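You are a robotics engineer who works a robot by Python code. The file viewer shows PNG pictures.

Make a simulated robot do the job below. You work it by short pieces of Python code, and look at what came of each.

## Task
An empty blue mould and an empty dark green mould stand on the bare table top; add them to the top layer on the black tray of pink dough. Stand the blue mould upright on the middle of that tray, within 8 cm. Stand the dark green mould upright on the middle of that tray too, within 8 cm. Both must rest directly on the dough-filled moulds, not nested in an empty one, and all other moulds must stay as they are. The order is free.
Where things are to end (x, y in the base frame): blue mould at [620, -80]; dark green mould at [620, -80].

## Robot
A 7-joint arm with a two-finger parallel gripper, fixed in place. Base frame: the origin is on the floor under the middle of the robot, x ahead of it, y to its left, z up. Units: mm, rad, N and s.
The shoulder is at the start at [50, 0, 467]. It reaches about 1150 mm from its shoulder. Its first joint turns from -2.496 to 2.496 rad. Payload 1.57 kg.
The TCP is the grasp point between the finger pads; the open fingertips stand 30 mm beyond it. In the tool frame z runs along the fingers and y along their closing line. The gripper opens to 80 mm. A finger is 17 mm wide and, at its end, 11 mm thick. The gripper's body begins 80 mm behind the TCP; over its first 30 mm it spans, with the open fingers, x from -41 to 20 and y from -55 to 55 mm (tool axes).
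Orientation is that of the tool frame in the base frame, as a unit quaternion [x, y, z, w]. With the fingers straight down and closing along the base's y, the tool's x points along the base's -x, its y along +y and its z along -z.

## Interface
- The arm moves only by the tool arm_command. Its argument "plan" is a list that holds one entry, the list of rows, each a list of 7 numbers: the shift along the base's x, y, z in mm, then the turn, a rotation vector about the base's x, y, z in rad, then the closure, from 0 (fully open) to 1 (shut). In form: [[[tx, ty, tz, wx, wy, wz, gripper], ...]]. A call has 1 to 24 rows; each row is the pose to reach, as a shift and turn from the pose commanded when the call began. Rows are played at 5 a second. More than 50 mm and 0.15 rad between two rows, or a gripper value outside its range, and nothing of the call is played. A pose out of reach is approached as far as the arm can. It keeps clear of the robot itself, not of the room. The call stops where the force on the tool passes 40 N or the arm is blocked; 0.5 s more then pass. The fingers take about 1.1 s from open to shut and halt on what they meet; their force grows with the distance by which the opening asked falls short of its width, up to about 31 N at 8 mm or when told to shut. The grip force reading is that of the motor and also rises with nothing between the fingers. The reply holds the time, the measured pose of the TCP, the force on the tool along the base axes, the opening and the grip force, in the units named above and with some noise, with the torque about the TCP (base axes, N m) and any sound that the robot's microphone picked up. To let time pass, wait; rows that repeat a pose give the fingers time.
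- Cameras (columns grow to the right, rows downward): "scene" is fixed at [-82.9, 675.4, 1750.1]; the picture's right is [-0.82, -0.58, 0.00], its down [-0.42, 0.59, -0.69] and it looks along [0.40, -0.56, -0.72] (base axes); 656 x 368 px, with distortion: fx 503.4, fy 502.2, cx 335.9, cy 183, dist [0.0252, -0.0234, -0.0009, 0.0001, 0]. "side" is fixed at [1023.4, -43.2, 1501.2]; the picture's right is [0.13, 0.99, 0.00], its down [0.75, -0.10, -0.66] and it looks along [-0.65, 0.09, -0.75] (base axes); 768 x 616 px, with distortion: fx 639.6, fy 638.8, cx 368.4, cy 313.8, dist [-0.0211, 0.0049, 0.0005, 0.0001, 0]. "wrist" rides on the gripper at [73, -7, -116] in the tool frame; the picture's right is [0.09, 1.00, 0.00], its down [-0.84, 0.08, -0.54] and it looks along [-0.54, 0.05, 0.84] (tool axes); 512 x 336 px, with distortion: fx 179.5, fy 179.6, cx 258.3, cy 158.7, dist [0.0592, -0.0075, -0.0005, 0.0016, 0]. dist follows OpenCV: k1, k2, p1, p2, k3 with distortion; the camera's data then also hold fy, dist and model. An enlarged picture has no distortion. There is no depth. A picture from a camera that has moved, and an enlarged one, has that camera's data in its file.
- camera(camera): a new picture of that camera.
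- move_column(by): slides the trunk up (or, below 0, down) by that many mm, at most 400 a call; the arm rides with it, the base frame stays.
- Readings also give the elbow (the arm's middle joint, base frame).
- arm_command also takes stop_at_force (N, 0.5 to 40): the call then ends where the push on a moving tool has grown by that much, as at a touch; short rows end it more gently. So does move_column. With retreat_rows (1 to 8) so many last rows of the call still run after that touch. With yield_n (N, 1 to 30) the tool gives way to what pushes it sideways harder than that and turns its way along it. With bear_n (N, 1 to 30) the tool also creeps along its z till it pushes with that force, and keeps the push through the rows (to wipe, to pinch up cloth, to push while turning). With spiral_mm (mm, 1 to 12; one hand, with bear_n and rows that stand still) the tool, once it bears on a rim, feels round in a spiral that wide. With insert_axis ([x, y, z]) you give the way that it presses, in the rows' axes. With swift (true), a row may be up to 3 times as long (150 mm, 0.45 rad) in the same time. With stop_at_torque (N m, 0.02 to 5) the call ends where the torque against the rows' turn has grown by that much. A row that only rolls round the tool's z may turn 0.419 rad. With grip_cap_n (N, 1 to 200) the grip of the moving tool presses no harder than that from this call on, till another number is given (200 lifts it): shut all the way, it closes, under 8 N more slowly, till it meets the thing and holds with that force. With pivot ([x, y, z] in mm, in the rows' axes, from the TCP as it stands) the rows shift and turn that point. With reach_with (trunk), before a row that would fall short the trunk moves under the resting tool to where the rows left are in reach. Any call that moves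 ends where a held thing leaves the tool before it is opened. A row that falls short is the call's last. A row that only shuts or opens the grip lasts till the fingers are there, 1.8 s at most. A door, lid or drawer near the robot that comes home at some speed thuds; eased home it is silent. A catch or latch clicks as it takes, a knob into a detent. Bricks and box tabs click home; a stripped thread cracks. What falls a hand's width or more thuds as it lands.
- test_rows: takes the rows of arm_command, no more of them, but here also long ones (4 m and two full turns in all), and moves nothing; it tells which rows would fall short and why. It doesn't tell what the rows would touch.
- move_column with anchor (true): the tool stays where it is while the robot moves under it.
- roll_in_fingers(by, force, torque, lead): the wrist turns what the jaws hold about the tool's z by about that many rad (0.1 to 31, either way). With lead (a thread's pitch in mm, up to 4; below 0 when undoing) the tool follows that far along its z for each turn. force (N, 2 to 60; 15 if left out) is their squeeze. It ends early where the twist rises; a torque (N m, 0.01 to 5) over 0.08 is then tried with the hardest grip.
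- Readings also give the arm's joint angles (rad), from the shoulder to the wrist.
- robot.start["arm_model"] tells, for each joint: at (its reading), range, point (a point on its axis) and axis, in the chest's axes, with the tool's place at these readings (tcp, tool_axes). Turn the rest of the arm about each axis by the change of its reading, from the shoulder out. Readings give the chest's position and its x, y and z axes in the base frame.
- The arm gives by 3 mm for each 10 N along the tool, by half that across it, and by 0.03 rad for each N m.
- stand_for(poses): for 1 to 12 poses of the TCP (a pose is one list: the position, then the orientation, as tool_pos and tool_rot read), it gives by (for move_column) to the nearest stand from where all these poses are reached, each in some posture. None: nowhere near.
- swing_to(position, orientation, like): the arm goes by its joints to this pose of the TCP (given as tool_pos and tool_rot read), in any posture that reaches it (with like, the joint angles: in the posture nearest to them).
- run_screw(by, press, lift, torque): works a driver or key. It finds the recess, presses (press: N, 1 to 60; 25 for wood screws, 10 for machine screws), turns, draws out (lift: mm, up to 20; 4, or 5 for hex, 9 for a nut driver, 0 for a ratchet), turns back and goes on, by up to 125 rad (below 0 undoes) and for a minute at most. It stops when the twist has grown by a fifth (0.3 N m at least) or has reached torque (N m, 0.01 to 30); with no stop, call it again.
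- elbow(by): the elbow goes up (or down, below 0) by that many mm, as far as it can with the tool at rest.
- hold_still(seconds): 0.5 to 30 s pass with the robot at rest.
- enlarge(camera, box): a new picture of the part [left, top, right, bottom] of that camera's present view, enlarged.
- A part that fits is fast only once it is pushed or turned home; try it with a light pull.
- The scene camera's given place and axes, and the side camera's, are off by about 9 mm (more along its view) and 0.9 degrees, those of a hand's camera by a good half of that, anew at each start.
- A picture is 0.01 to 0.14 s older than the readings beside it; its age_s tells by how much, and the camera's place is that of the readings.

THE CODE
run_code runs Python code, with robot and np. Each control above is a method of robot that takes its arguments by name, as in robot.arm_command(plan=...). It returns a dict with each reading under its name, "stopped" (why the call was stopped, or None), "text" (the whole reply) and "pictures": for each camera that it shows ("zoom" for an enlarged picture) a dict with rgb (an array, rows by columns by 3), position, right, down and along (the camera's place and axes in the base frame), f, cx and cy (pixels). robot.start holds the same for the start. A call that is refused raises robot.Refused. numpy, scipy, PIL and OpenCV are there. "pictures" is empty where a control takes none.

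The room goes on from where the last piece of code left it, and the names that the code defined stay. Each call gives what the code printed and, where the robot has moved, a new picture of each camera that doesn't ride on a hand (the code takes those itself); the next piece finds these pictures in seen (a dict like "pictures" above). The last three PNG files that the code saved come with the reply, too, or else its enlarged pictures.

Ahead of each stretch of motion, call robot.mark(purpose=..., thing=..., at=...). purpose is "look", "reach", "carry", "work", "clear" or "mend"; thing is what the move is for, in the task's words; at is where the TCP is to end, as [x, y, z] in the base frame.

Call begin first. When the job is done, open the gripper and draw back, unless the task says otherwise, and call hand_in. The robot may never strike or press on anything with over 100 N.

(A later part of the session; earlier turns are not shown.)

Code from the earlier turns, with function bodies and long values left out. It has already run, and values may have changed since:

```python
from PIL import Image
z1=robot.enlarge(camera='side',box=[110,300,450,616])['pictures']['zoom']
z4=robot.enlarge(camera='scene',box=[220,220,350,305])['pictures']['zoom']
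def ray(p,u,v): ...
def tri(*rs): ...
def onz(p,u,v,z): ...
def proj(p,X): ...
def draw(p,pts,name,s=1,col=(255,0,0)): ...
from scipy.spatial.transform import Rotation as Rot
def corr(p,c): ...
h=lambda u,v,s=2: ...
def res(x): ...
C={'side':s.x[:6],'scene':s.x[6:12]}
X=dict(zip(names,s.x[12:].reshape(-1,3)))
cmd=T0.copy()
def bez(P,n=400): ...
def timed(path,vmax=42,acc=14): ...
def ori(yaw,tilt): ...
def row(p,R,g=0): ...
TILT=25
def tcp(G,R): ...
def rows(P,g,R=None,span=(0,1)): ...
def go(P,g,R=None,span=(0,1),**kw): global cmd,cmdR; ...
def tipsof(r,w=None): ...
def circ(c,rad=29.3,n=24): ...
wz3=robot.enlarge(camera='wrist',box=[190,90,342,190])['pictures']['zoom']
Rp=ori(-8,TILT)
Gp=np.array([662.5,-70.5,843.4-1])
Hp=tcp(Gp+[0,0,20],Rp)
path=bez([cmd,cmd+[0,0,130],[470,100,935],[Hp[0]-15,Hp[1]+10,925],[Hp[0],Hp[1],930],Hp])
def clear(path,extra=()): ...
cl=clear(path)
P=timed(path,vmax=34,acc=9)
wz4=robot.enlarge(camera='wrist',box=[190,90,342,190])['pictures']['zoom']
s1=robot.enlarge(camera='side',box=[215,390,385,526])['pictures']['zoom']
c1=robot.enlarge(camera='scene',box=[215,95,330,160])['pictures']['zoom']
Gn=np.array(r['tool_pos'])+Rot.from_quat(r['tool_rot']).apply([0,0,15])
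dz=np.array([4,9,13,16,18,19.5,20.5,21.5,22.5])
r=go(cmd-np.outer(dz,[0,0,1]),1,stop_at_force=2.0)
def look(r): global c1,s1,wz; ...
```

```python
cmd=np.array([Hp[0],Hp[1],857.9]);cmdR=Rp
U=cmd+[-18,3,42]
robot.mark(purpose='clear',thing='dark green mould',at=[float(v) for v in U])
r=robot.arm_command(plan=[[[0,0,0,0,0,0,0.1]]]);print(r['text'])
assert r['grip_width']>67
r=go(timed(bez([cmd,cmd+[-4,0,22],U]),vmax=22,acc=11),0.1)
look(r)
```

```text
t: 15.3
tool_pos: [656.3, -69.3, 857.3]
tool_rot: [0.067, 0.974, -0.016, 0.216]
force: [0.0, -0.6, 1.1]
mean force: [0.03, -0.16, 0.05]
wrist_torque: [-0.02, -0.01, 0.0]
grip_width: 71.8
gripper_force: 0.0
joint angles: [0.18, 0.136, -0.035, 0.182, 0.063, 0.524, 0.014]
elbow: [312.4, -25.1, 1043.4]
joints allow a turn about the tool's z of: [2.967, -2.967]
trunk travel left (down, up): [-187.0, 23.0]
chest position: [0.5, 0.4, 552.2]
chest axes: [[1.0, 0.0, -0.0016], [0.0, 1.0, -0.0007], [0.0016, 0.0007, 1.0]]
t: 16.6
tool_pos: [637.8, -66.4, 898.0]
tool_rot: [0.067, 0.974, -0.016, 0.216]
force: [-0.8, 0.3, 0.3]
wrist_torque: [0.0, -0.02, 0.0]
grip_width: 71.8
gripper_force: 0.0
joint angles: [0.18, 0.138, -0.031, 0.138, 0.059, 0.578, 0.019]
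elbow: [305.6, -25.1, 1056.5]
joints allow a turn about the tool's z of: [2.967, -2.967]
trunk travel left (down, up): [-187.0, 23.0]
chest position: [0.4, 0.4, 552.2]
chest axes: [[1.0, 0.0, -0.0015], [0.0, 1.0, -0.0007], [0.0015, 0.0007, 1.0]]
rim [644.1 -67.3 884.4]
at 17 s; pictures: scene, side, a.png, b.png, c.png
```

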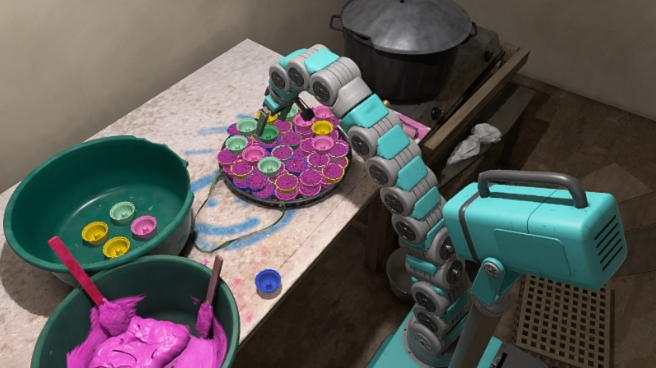

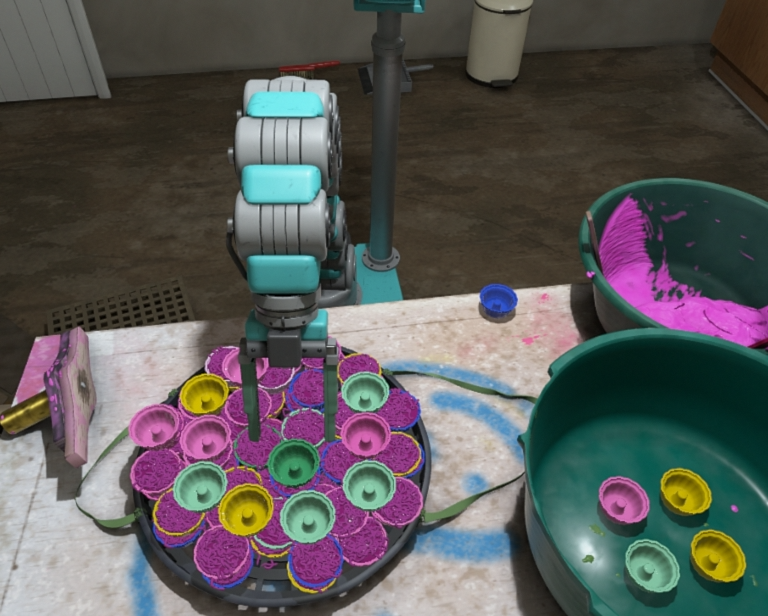

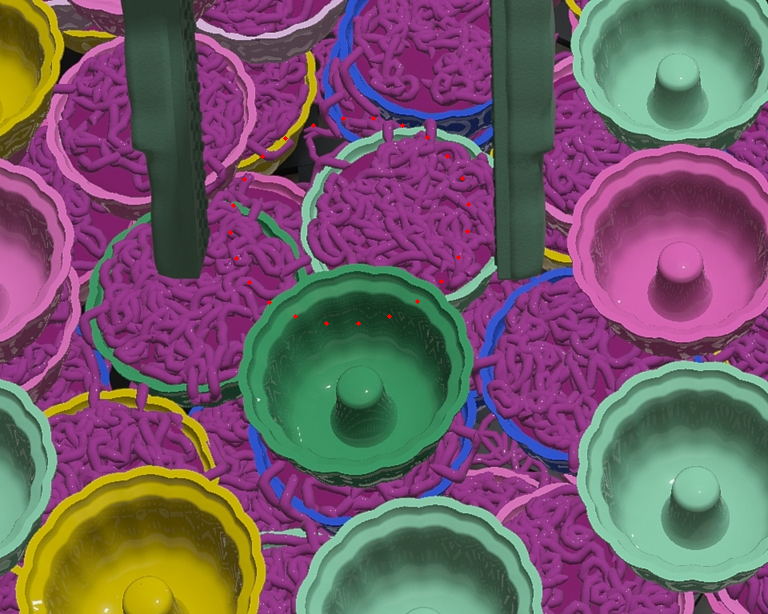

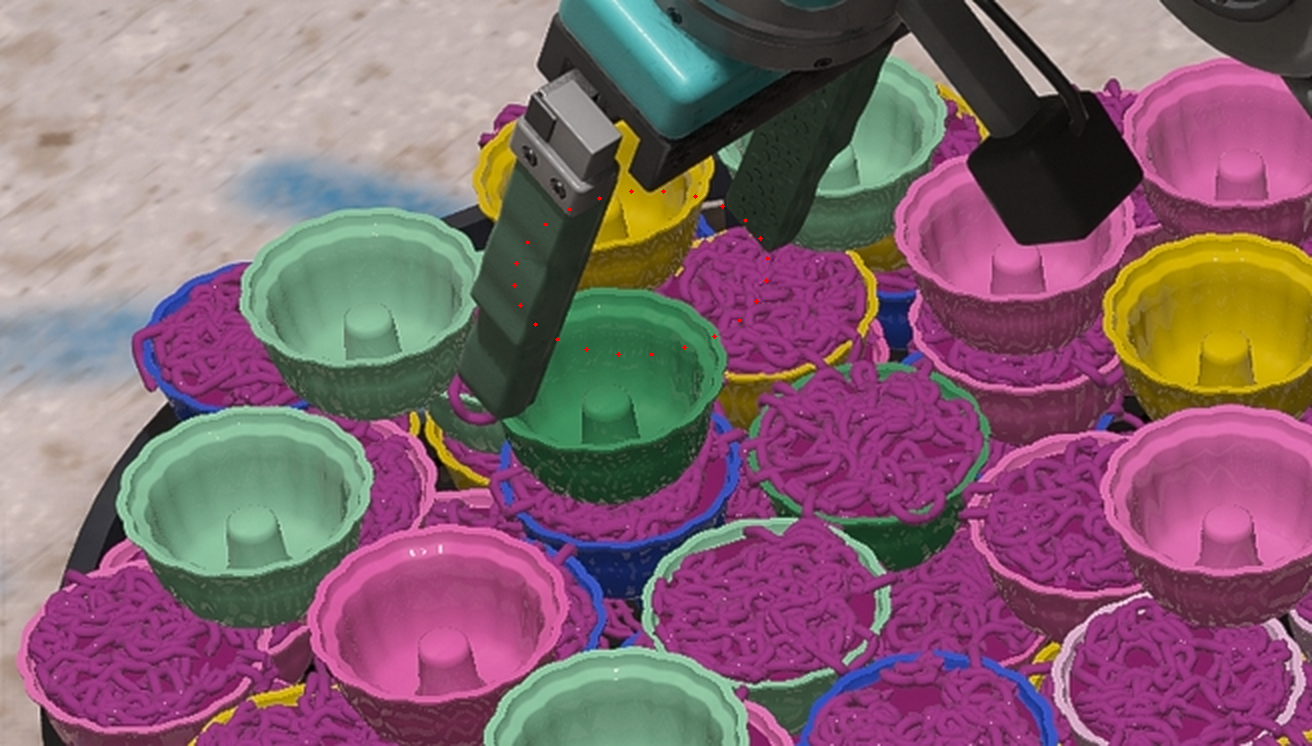

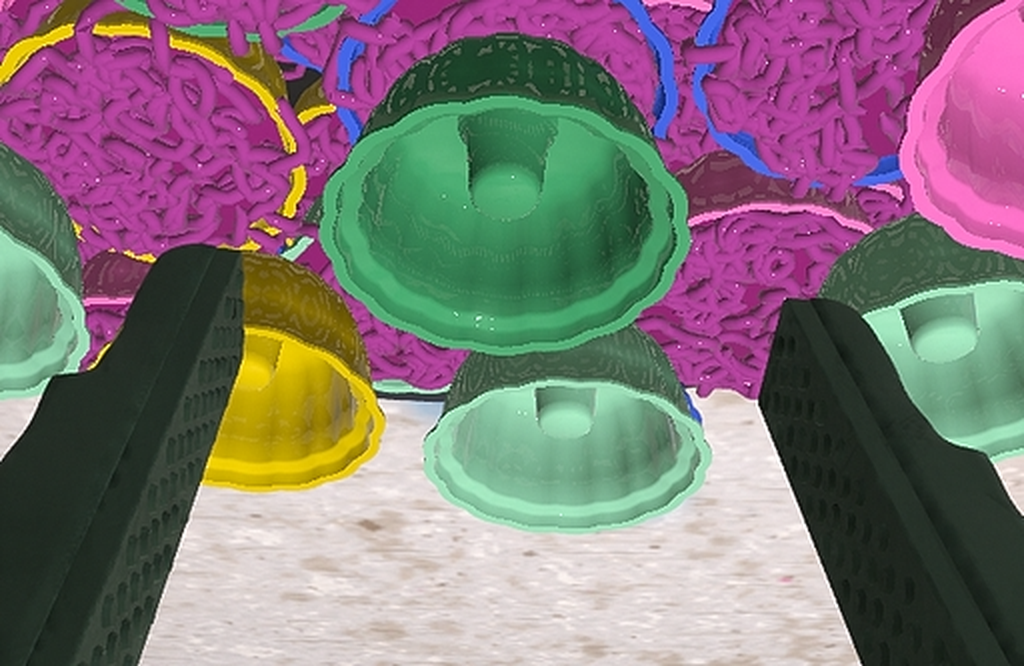

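```python
Xg=tri(ray(corr(s1,C['side']),356,370),ray(corr(c1,C['scene']),*h(604,369)));print('green now',Xg)
Rb=ori(33,TILT)
Tb=tcp([389.5,258.8,775.3],Rb)
Hb=Tb+[0,0,35]
path=np.vstack([bez([cmd,[590,-10,925],[470,150,915],Hb+[0,0,75],Hb+[0,0,40],Hb]),bez([Hb,Tb])[1:]])
P=timed(path,vmax=40,acc=8);print(P)
robot.mark(purpose='reach',thing='blue mould',at=[float(v) for v in Tb])
r=go(P,0,Rb,span=(.05,.7));print(cmd)
def look2(r):
    global wz,s1,c1
    wz=robot.enlarge(camera='wrist',box=[190,90,342,190])['pictures']['zoom']
    s1=robot.enlarge(camera='side',box=[435,240,565,344])['pictures']['zoom']
    c1=robot.enlarge(camera='scene',box=[215,250,330,315])['pictures']['zoom']
    draw(corr(s1,C['side']),tipsof(r)+circ(X['blue']),'a.png',1)
    draw(corr(c1,C['scene']),tipsof(r)+circ(X['blue']),'b.png',2)
    draw(wz,[[0,0,0]],'c.png',2)
    print('mould in tool frame',Rot.from_quat(r['tool_rot']).inv().apply(X['blue']-r['tool_pos']))
look2(r)
```

```text
green now (array([663. , -70.4, 842.8]), [np.float64(0.04682775803921626), np.float64(0.046827758039197066)])
[[635.1 -63.3 901.3]
 [627.7 -54.3 904.2]
 [615.7 -39.5 907.6]
 [599.1 -18.5 910.6]
 [577.9   8.5 912.6]
 [554.9  37.9 913.3]
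 [531.9  67.3 912.7]
 [508.9  96.8 910.9]
 [486.  126.1 908. ]
 [463.1 155.3 903.7]
 [440.3 184.3 897.5]
 [417.8 212.6 888.2]
 [396.8 239.  872.4]
 [384.9 253.7 846.5]
 [383.8 255.1 821.2]
 [383.8 255.1 803.3]
 [383.8 255.1 792.8]
 [383.8 255.1 789.8]]
t: 21.7
tool_pos: [384.1, 255.9, 789.0]
tool_rot: [-0.278, 0.936, 0.063, 0.207]
force: [-0.1, 0.7, -1.1]
wrist_torque: [-0.02, 0.03, 0.01]
grip_width: 79.7
gripper_force: 0.1
joint angles: [-0.518, -0.066, -0.12, 0.44, 0.288, 0.384, -0.113]
elbow: [84.9, 84.2, 1056.3]
joints allow a turn about the tool's z of: [0.0, -3.84]
trunk travel left (down, up): [-187.0, 23.0]
chest position: [0.5, 1.4, 551.7]
chest axes: [[1.0, 0.0, 0.0], [0.0, 1.0, -0.0017], [0.0, 0.0017, 1.0]]
[383.8 255.1 789.8]
mould in tool frame [ 0.1 -0.5 13.4]
at 22 s; pictures: scene, side, a.png, b.png, c.png
```

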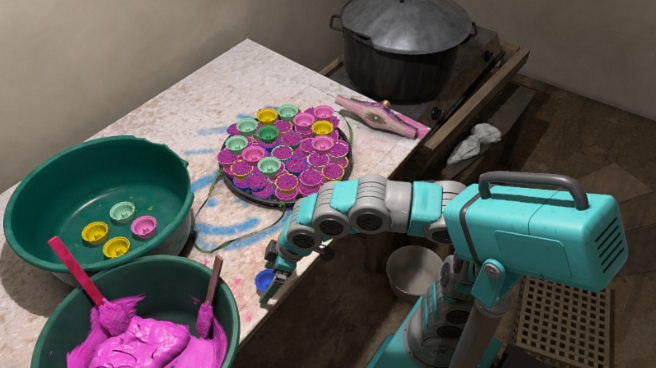

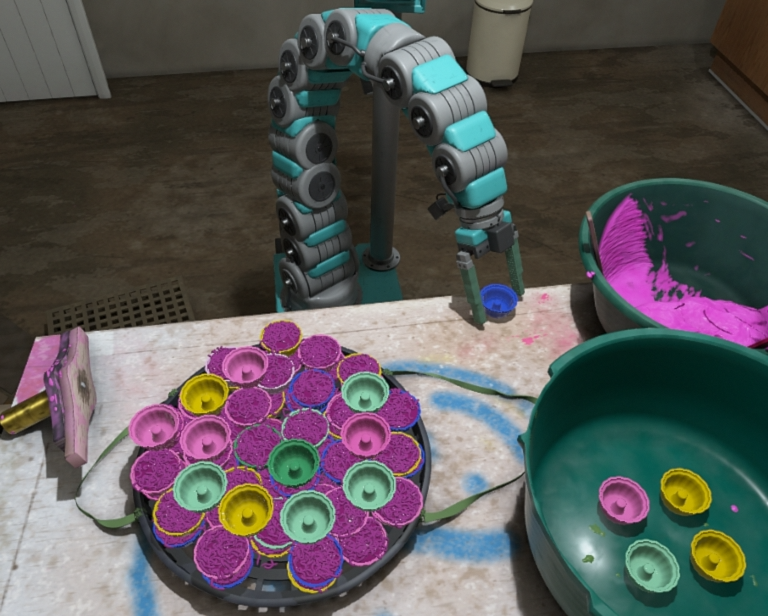

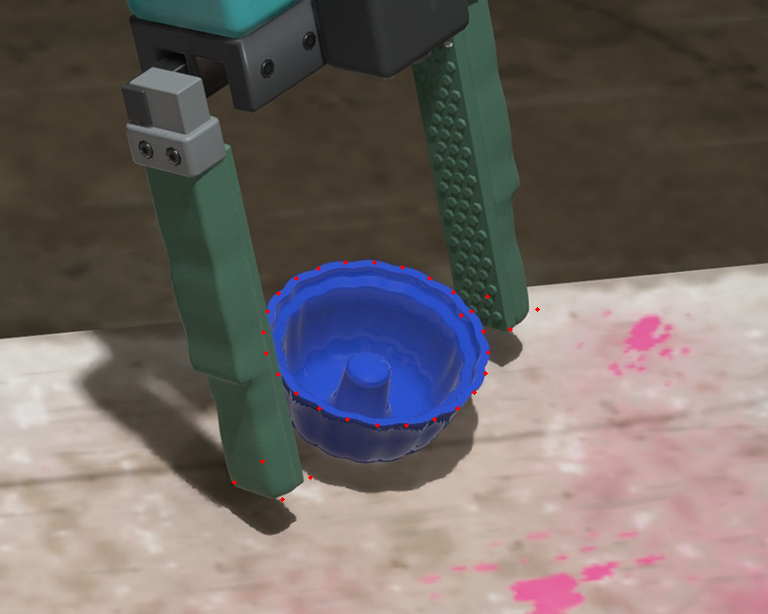

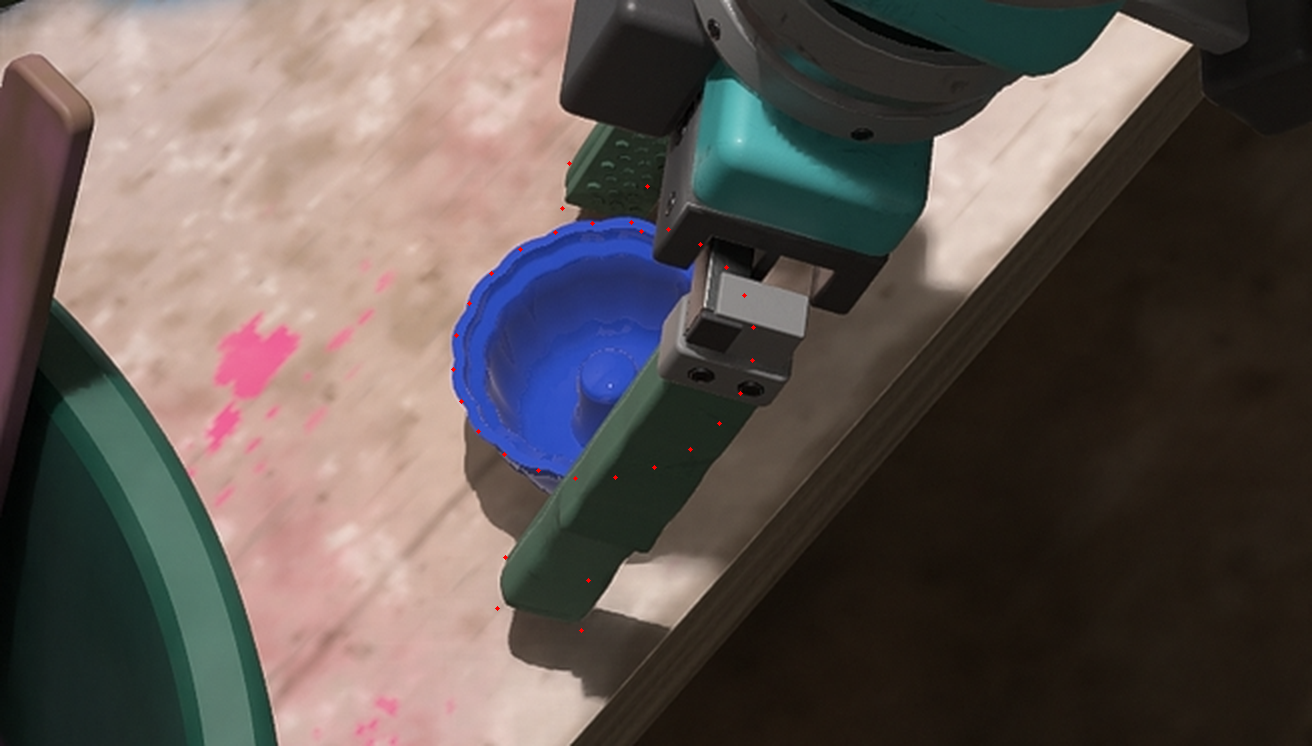

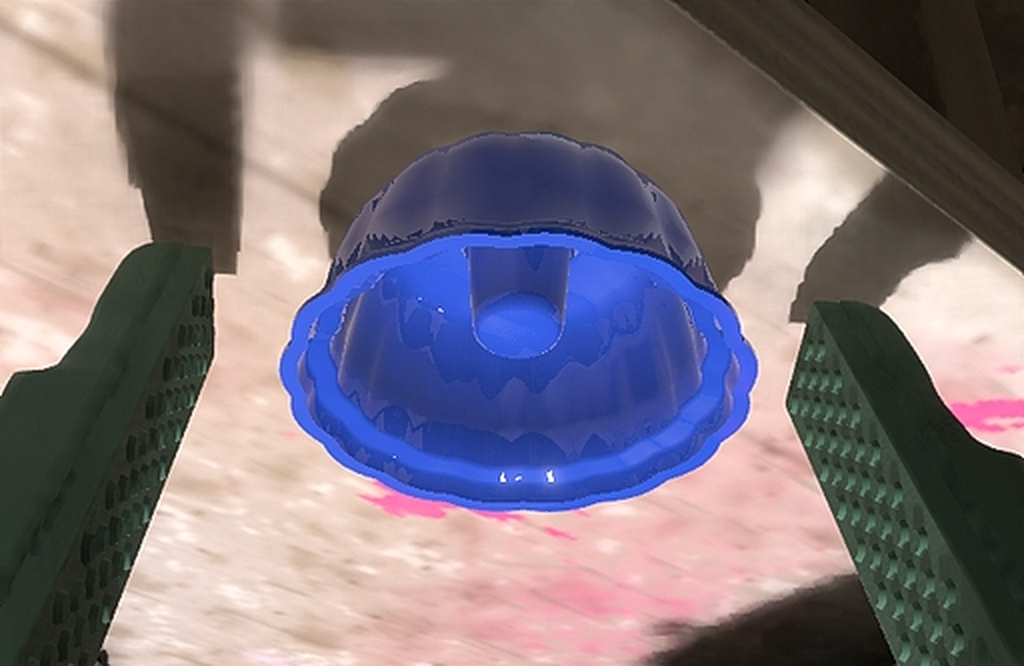

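```python
r=robot.arm_command(plan=[[[0,0,0,0,0,0,1.0]]],grip_cap_n=8);print(r['text']);r6=r
assert 54<r['grip_width']<60
mb=Rot.from_quat(r['tool_rot']).inv().apply(X['blue']-r['tool_pos']);print(mb)
Rp2=ori(-6,TILT)
Gp2=np.array([597.5,-56.5,841.0])
Hp2=tcp(Gp2+[0,0,22],Rp2)
path=bez([cmd,cmd+[0,0,115],[430,170,930],[Hp2[0]-25,Hp2[1]+25,925],[Hp2[0]-3,Hp2[1],940],Hp2])
cl=clear(path,{'green':Xg[0]});print(cl,path[:,2].max())
P=timed(path,vmax=34,acc=8);print(P)
assert min(cl[k] for k in('I','J','fy','fb'))>18
robot.mark(purpose='carry',thing='blue mould',at=[float(v) for v in tcp(Gp2,Rp2)])
r=go(P,1,Rp2,span=(.15,.8))
look(r)
```

```text
t: 24.1
tool_pos: [383.8, 256.0, 789.2]
tool_rot: [-0.278, 0.935, 0.061, 0.211]
force: [0.5, 0.5, -0.6]
mean force: [0.13, -0.13, 0.05]
wrist_torque: [-0.01, -0.03, 0.03]
grip_width: 55.5
gripper_force: 8.2
joint angles: [-0.522, -0.068, -0.124, 0.442, 0.288, 0.382, -0.113]
elbow: [81.5, 85.1, 1058.0]
joints allow a turn about the tool's z of: [0.0, -3.84]
trunk travel left (down, up): [-187.0, 23.0]
chest position: [0.5, 1.4, 551.7]
chest axes: [[1.0, 0.0, 0.0001], [0.0, 1.0, -0.0017], [-0.0001, 0.0017, 1.0]]
[ 0.1 -0.6 13.6]
{'A': 44.9, 'B': 66.2, 'C': 115.5, 'D': 57.5, 'E': 84.6, 'F': 75.7, 'G': 73.4, 'H': 65.7, 'I': 20.4, 'J': 15.9, 'green': 8.3, 'fy': 42.5, 'fb': 49.0} 923.541013180581
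[[383.9 255.1 794.6]
 [384.3 254.2 807.2]
 [386.5 250.5 827.4]
 [393.  239.2 852.7]
 [405.6 218.3 875.7]
 [421.2 193.  891.6]
 [438.2 166.  902.6]
 [455.9 138.4 910.4]
 [474.  110.5 915.9]
 [492.4  82.5 919.9]
 [511.1  54.5 922.4]
 [530.   26.5 923.5]
 [549.1  -1.2 922.8]
 [568.5 -28.5 918.7]
 [583.3 -48.  908. ]
 [589.4 -54.9 891.7]
 [590.6 -55.8 880.7]
 [590.8 -55.8 877.5]]
Traceback (most recent call last):
  File "code16", line 11, in <module>
    assert min(cl[k] for k in('I','J','fy','fb'))>18
           ^^^^^^^^^^^^^^^^^^^^^^^^^^^^^^^^^^^^^^^^^
AssertionError
at 24 s; pictures: scene, side
```

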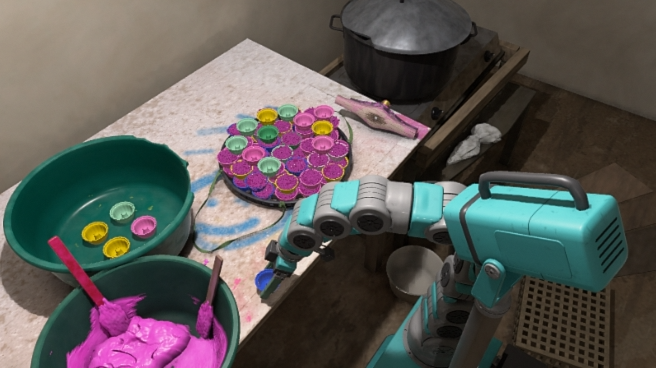

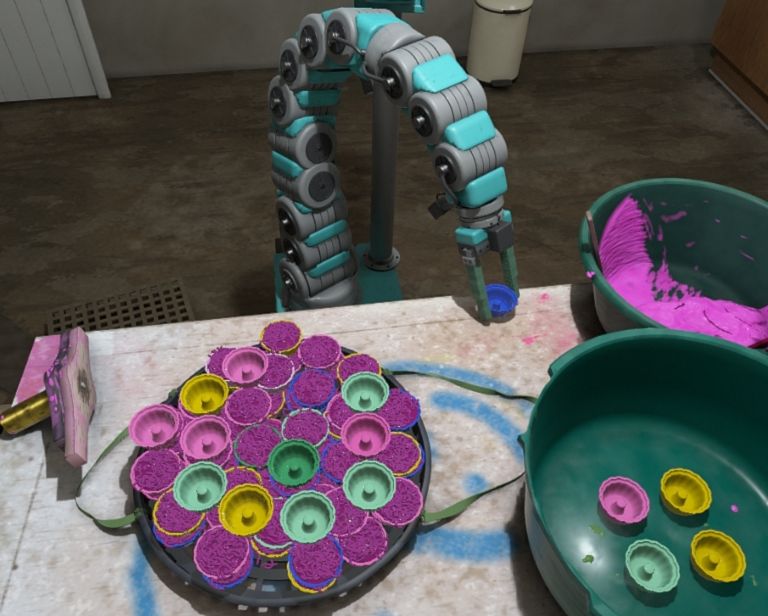

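```python
path=bez([cmd,cmd+[0,0,115],[430,170,930],[Hp2[0]-28,Hp2[1]+15,935],[Hp2[0]-3,Hp2[1]-3,948],Hp2])
cl=clear(path,{'green':Xg[0]});print(cl,path[:,2].max())
P=timed(path,vmax=34,acc=8)
assert min(cl[k] for k in('I','J','fy','fb'))>18
robot.mark(purpose='carry',thing='blue mould',at=[float(v) for v in tcp(Gp2,Rp2)])
r=go(P,1,Rp2,span=(.15,.8));print(cmd)
look(r)
```

```text
{'A': 43.4, 'B': 65.8, 'C': 115.2, 'D': 57.3, 'E': 84.5, 'F': 75.7, 'G': 73.4, 'H': 65.7, 'I': 23.0, 'J': 18.3, 'green': 8.3, 'fy': 44.8, 'fb': 52.7} 929.2987351302402
t: 26.1
tool_pos: [432.3, 173.7, 900.0]
tool_rot: [-0.195, 0.957, 0.041, 0.212]
force: [-0.7, 0.9, -0.3]
wrist_torque: [-0.01, -0.04, -0.01]
grip_width: 47.6
gripper_force: 0.1
joint angles: [-0.286, -0.037, -0.063, 0.314, 0.164, 0.518, -0.065]
elbow: [108.3, 53.2, 1087.0]
joints allow a turn about the tool's z of: [0.698, -3.491]
trunk travel left (down, up): [-187.0, 23.0]
chest position: [0.6, 1.3, 551.7]
chest axes: [[1.0, 0.0, -0.0001], [0.0, 1.0, -0.0015], [0.0001, 0.0015, 1.0]]
stopped in row 8: the held thing left the tool; the commanded pose is now the measured one
[432.3 173.7 900. ]
rim [438.1 176.1 886.4]
at 26 s; pictures: scene, side, a.png, b.png, c.png
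```

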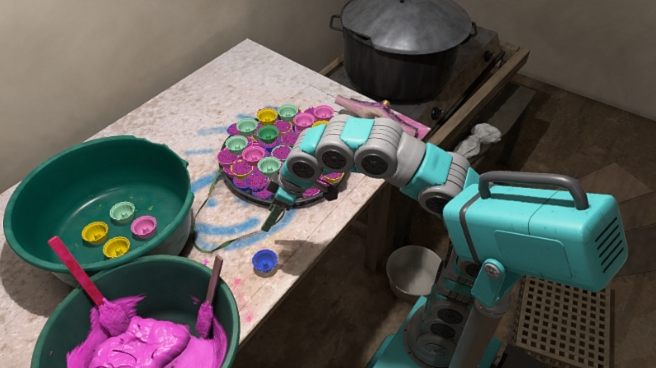

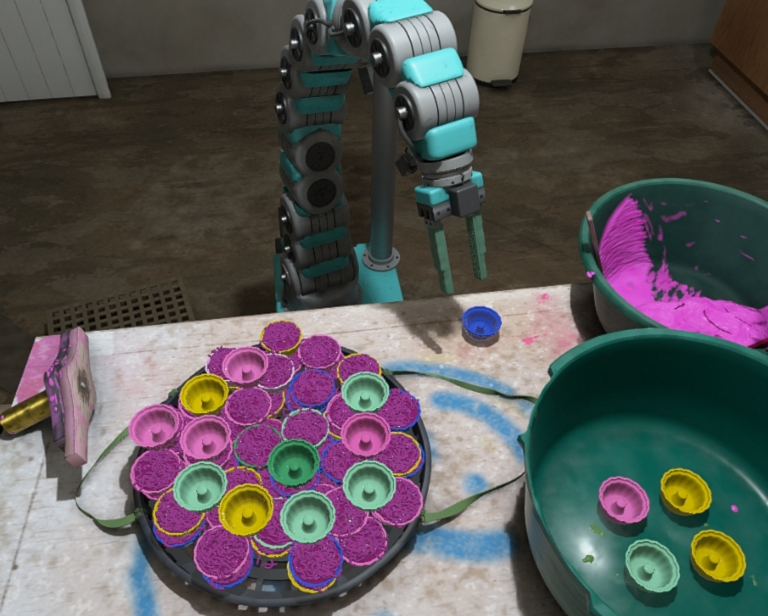

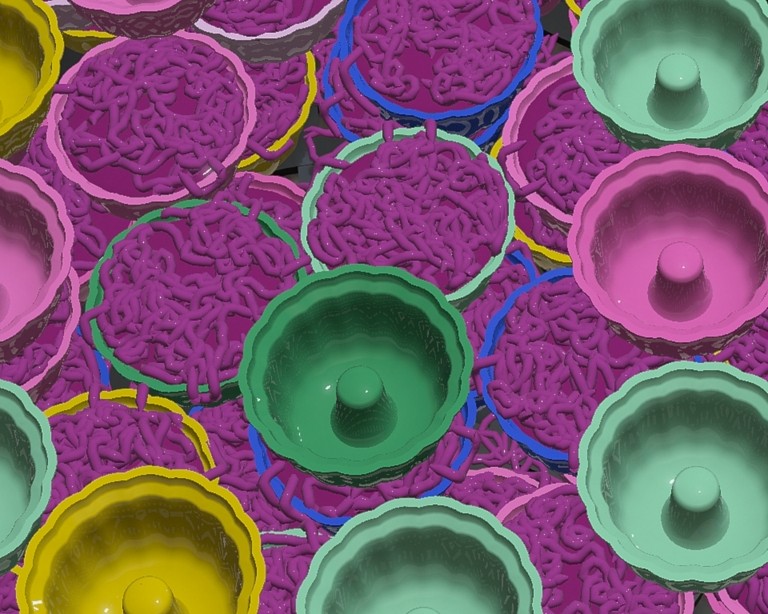

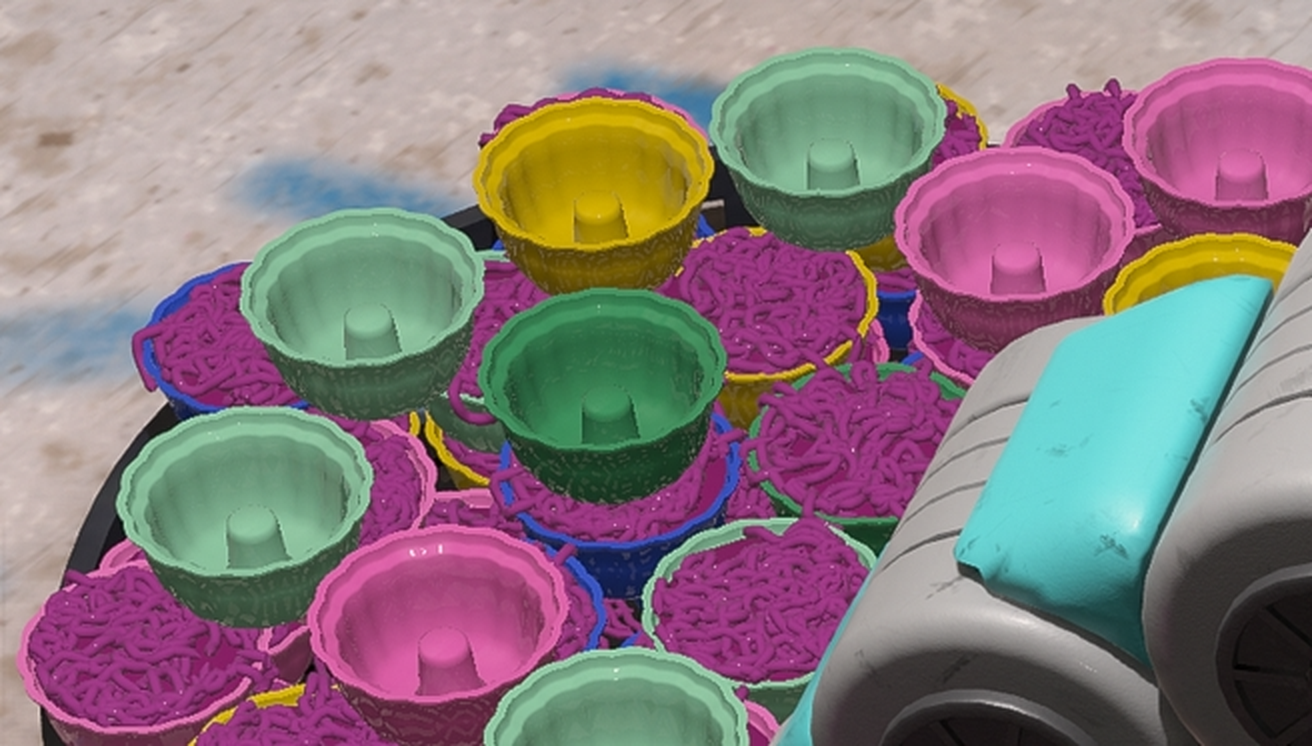

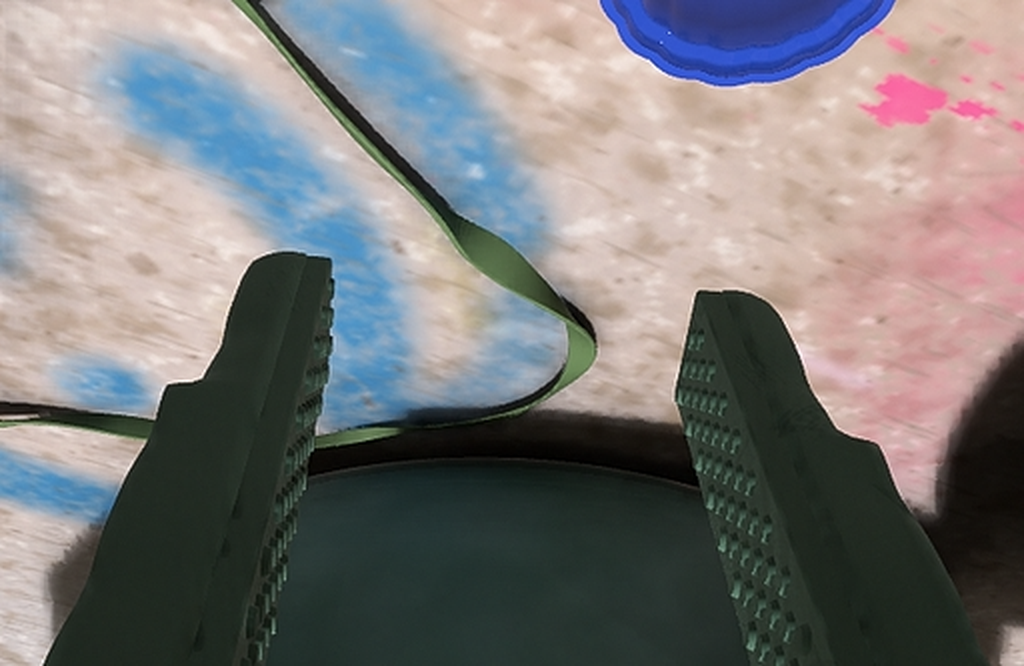

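```python
rm=r
s2=robot.enlarge(camera='side',box=[420,265,550,369])['pictures']['zoom']
c2=robot.enlarge(camera='scene',box=[210,228,325,293])['pictures']['zoom']
wq=robot.enlarge(camera='wrist',box=[230,40,382,140])['pictures']['zoom']
draw(s2,[[0,0,0]],'a.png',1);draw(c2,[[0,0,0]],'b.png',2);draw(wq,[[0,0,0]],'c.png',2)
```

```text
at 28 s; pictures: a.png, b.png, c.png
```

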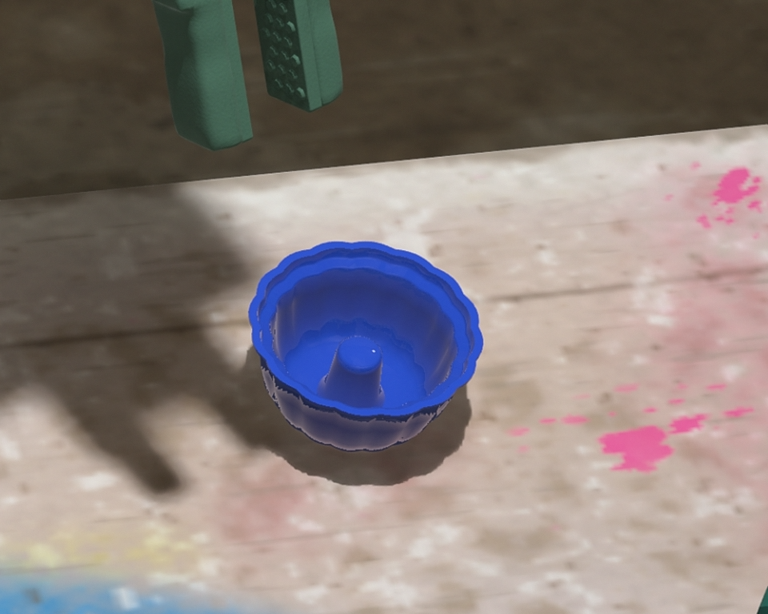

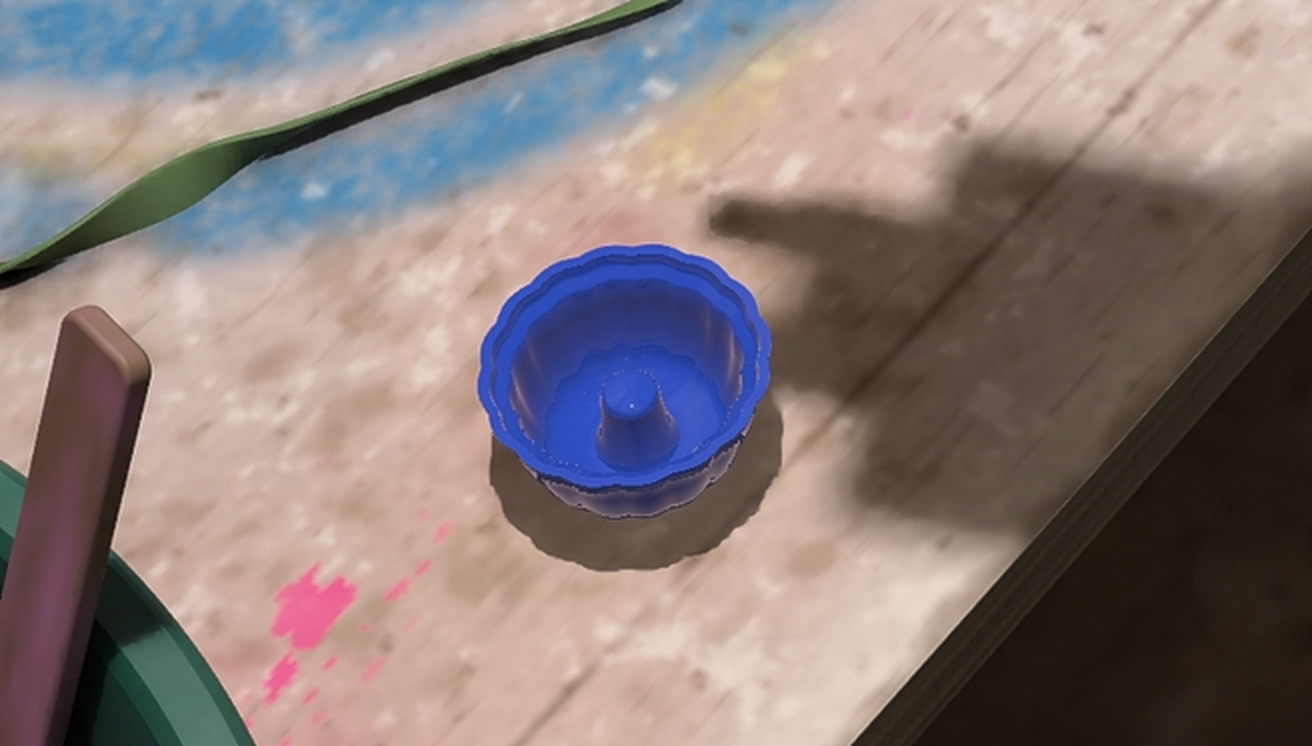

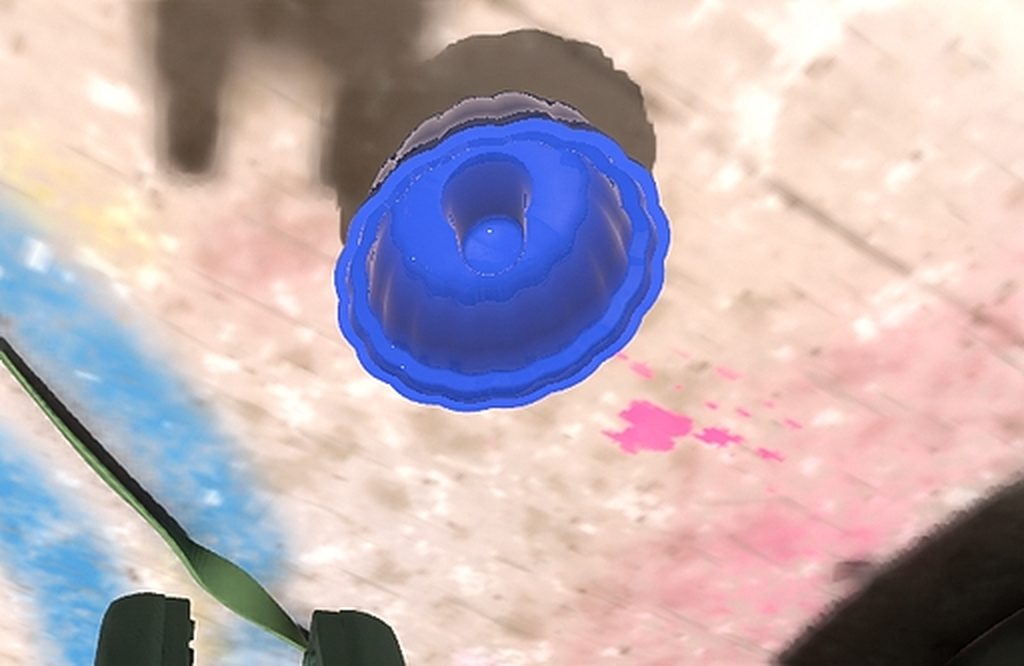

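```python
Xb,e=tri(ray(corr(s2,C['side']),366,328.5),ray(corr(c2,C['scene']),*h(625,365)));print(Xb,e)
from scipy.ndimage import map_coordinates
def rect(p,c,yaw,n=500,R=36):
    a=np.radians(yaw);f=np.array([np.cos(a),np.sin(a),0]);l=np.array([-np.sin(a),np.cos(a),0])
    u=np.linspace(R,-R,n);FF,LL=np.meshgrid(u,u,indexing='ij')
    uv=proj(p,c+FF.reshape(-1,1)*f+LL.reshape(-1,1)*l)
    im=np.stack([map_coordinates(p['rgb'][...,k],[uv[:,1],uv[:,0]],order=1) for k in range(3)],-1).reshape(n,n,3).copy()
    im[n//2,:]=255;im[:,n//2]=255
    return im
Image.fromarray(np.hstack([rect(corr(z4,C['scene']),X['green'],20),rect(corr(z4,C['scene']),X['blue'],33),rect(corr(c2,C['scene']),Xb,30)])).save('a.png')
for t in(12,15,18,20):
    for z in(880,895,910,925):
        print(t,z,robot.test_rows(plan=[[row([585,-55,z],ori(-6,t))]])['text'][:100])
```

```text
[430.8 221.1 776.9] [np.float64(0.09651299315772136), np.float64(0.09651299315781549)]
12 880 every row is in reach
12 895 would fall short: row 1 (row 1: joint 6 at its end (1 is at the shoulder); short by 10.0 mm and 0.01
12 910 would fall short: row 1 (row 1: joint 6 at its end (1 is at the shoulder); short by 33.0 mm and 0.07
12 925 would fall short: row 1 (row 1: joint 6 at its end (1 is at the shoulder); short by 54.0 mm and 0.10
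15 880 every row is in reach
15 895 every row is in reach
15 910 every row is in reach
15 925 would fall short: row 1 (row 1: joint 6 at its end (1 is at the shoulder); short by 26.0 mm and 0.05
18 880 every row is in reach
18 895 every row is in reach
18 910 every row is in reach
18 925 every row is in reach
20 880 every row is in reach
20 895 every row is in reach
20 910 every row is in reach
20 925 every row is in reach
at 29 s; pictures: scene, side, a.png
```

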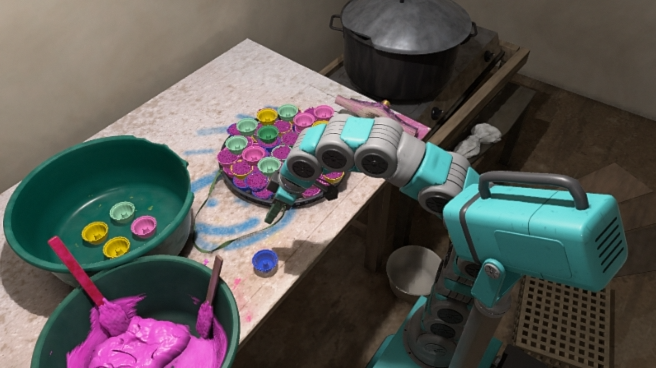

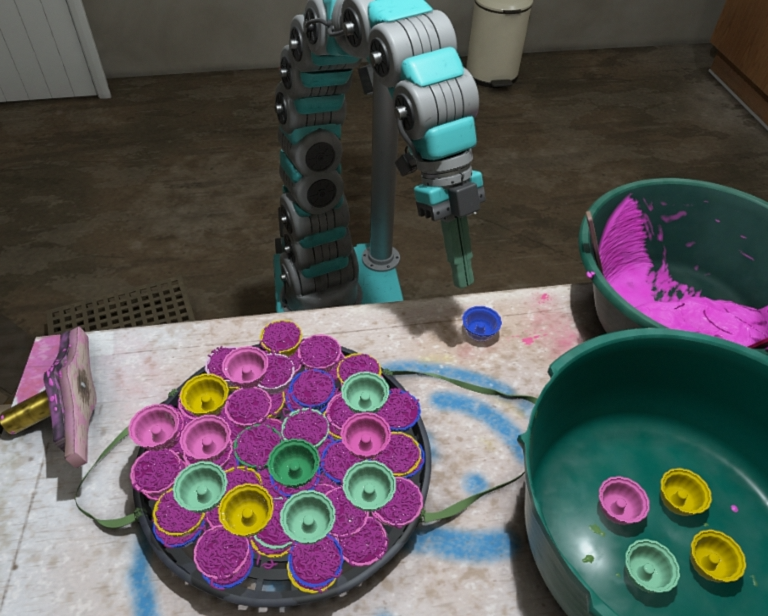

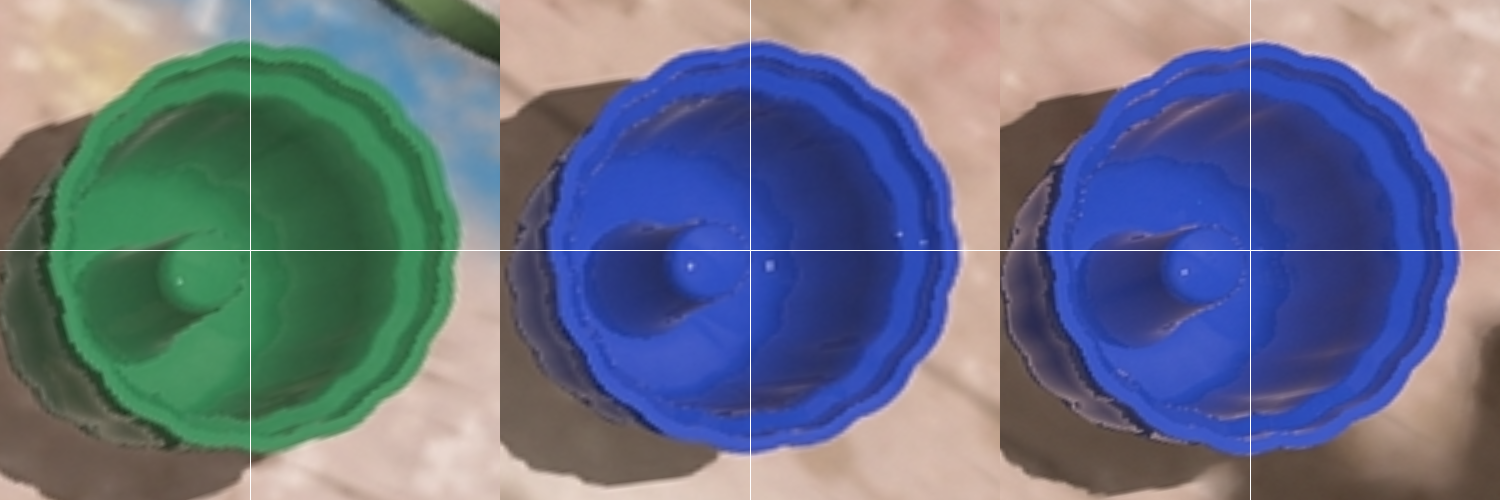

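```python
cmd=np.array(rm['tool_pos']);cmdR=Rot.from_quat(rm['tool_rot'])
TILT2=18
Rb=ori(25,TILT2)
Tb=tcp(Xb+[1.0,1.7,-1.9],Rb)
Hb=Tb+[0,0,38]
robot.mark(purpose='mend',thing='blue mould',at=[float(v) for v in Tb])
r=go(timed(bez([cmd,Hb+[0,0,40],Hb]),vmax=16,acc=7),0,Rb)
assert r['grip_width']>77
print(Rot.from_quat(r['tool_rot']).inv().apply(Xb+[0,0,38]-r['tool_pos']))
assert np.linalg.norm(np.array(r['tool_pos'])-Hb)<4.5
r=go(timed(bez([cmd,Tb]),vmax=16,acc=8),0);print(cmd)
X['blue']=Xb
def look2(r):
    global wz,s1,c1
    wz=robot.enlarge(camera='wrist',box=[190,90,342,190])['pictures']['zoom']
    s1=robot.enlarge(camera='side',box=[420,265,550,369])['pictures']['zoom']
    c1=robot.enlarge(camera='scene',box=[210,228,325,293])['pictures']['zoom']
    draw(corr(s1,C['side']),tipsof(r)+circ(X['blue']),'a.png',1)
    draw(corr(c1,C['scene']),tipsof(r)+circ(X['blue']),'b.png',2)
    draw(wz,[[0,0,0]],'c.png',2)
    print('mould in tool frame',Rot.from_quat(r['tool_rot']).inv().apply(X['blue']-r['tool_pos']))
look2(r)
```

```text
t: 30.9
tool_pos: [427.1, 220.9, 829.0]
tool_rot: [-0.212, 0.965, 0.034, 0.153]
force: [0.6, 0.0, -0.3]
wrist_torque: [0.03, 0.01, 0.05]
grip_width: 80.0
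gripper_force: 0.0
joint angles: [-0.361, -0.016, -0.105, 0.346, 0.229, 0.496, -0.031]
elbow: [135.1, 91.6, 1072.4]
joints allow a turn about the tool's z of: [0.524, -3.491]
trunk travel left (down, up): [-187.0, 23.0]
chest position: [0.7, 1.4, 551.7]
chest axes: [[1.0, 0.0, -0.0003], [0.0, 1.0, -0.0017], [0.0003, 0.0017, 1.0]]
[ 1.1 -1.4 14.5]
t: 32.3
tool_pos: [428.6, 219.4, 790.2]
tool_rot: [-0.212, 0.965, 0.034, 0.153]
force: [-0.6, -0.2, 0.8]
wrist_torque: [0.02, -0.01, 0.02]
grip_width: 80.0
gripper_force: 0.1
joint angles: [-0.384, -0.023, -0.11, 0.387, 0.236, 0.447, -0.045]
elbow: [134.8, 96.1, 1061.0]
joints allow a turn about the tool's z of: [0.349, -3.665]
trunk travel left (down, up): [-187.0, 23.0]
chest position: [0.7, 1.5, 551.7]
chest axes: [[1.0, 0.0, -0.0004], [0.0, 1.0, -0.0017], [0.0004, 0.0017, 1.0]]
[427.3 220.7 790.2]
mould in tool frame [ 1.6  0.6 13.5]
at 32 s; pictures: scene, side, a.png, b.png, c.png
```

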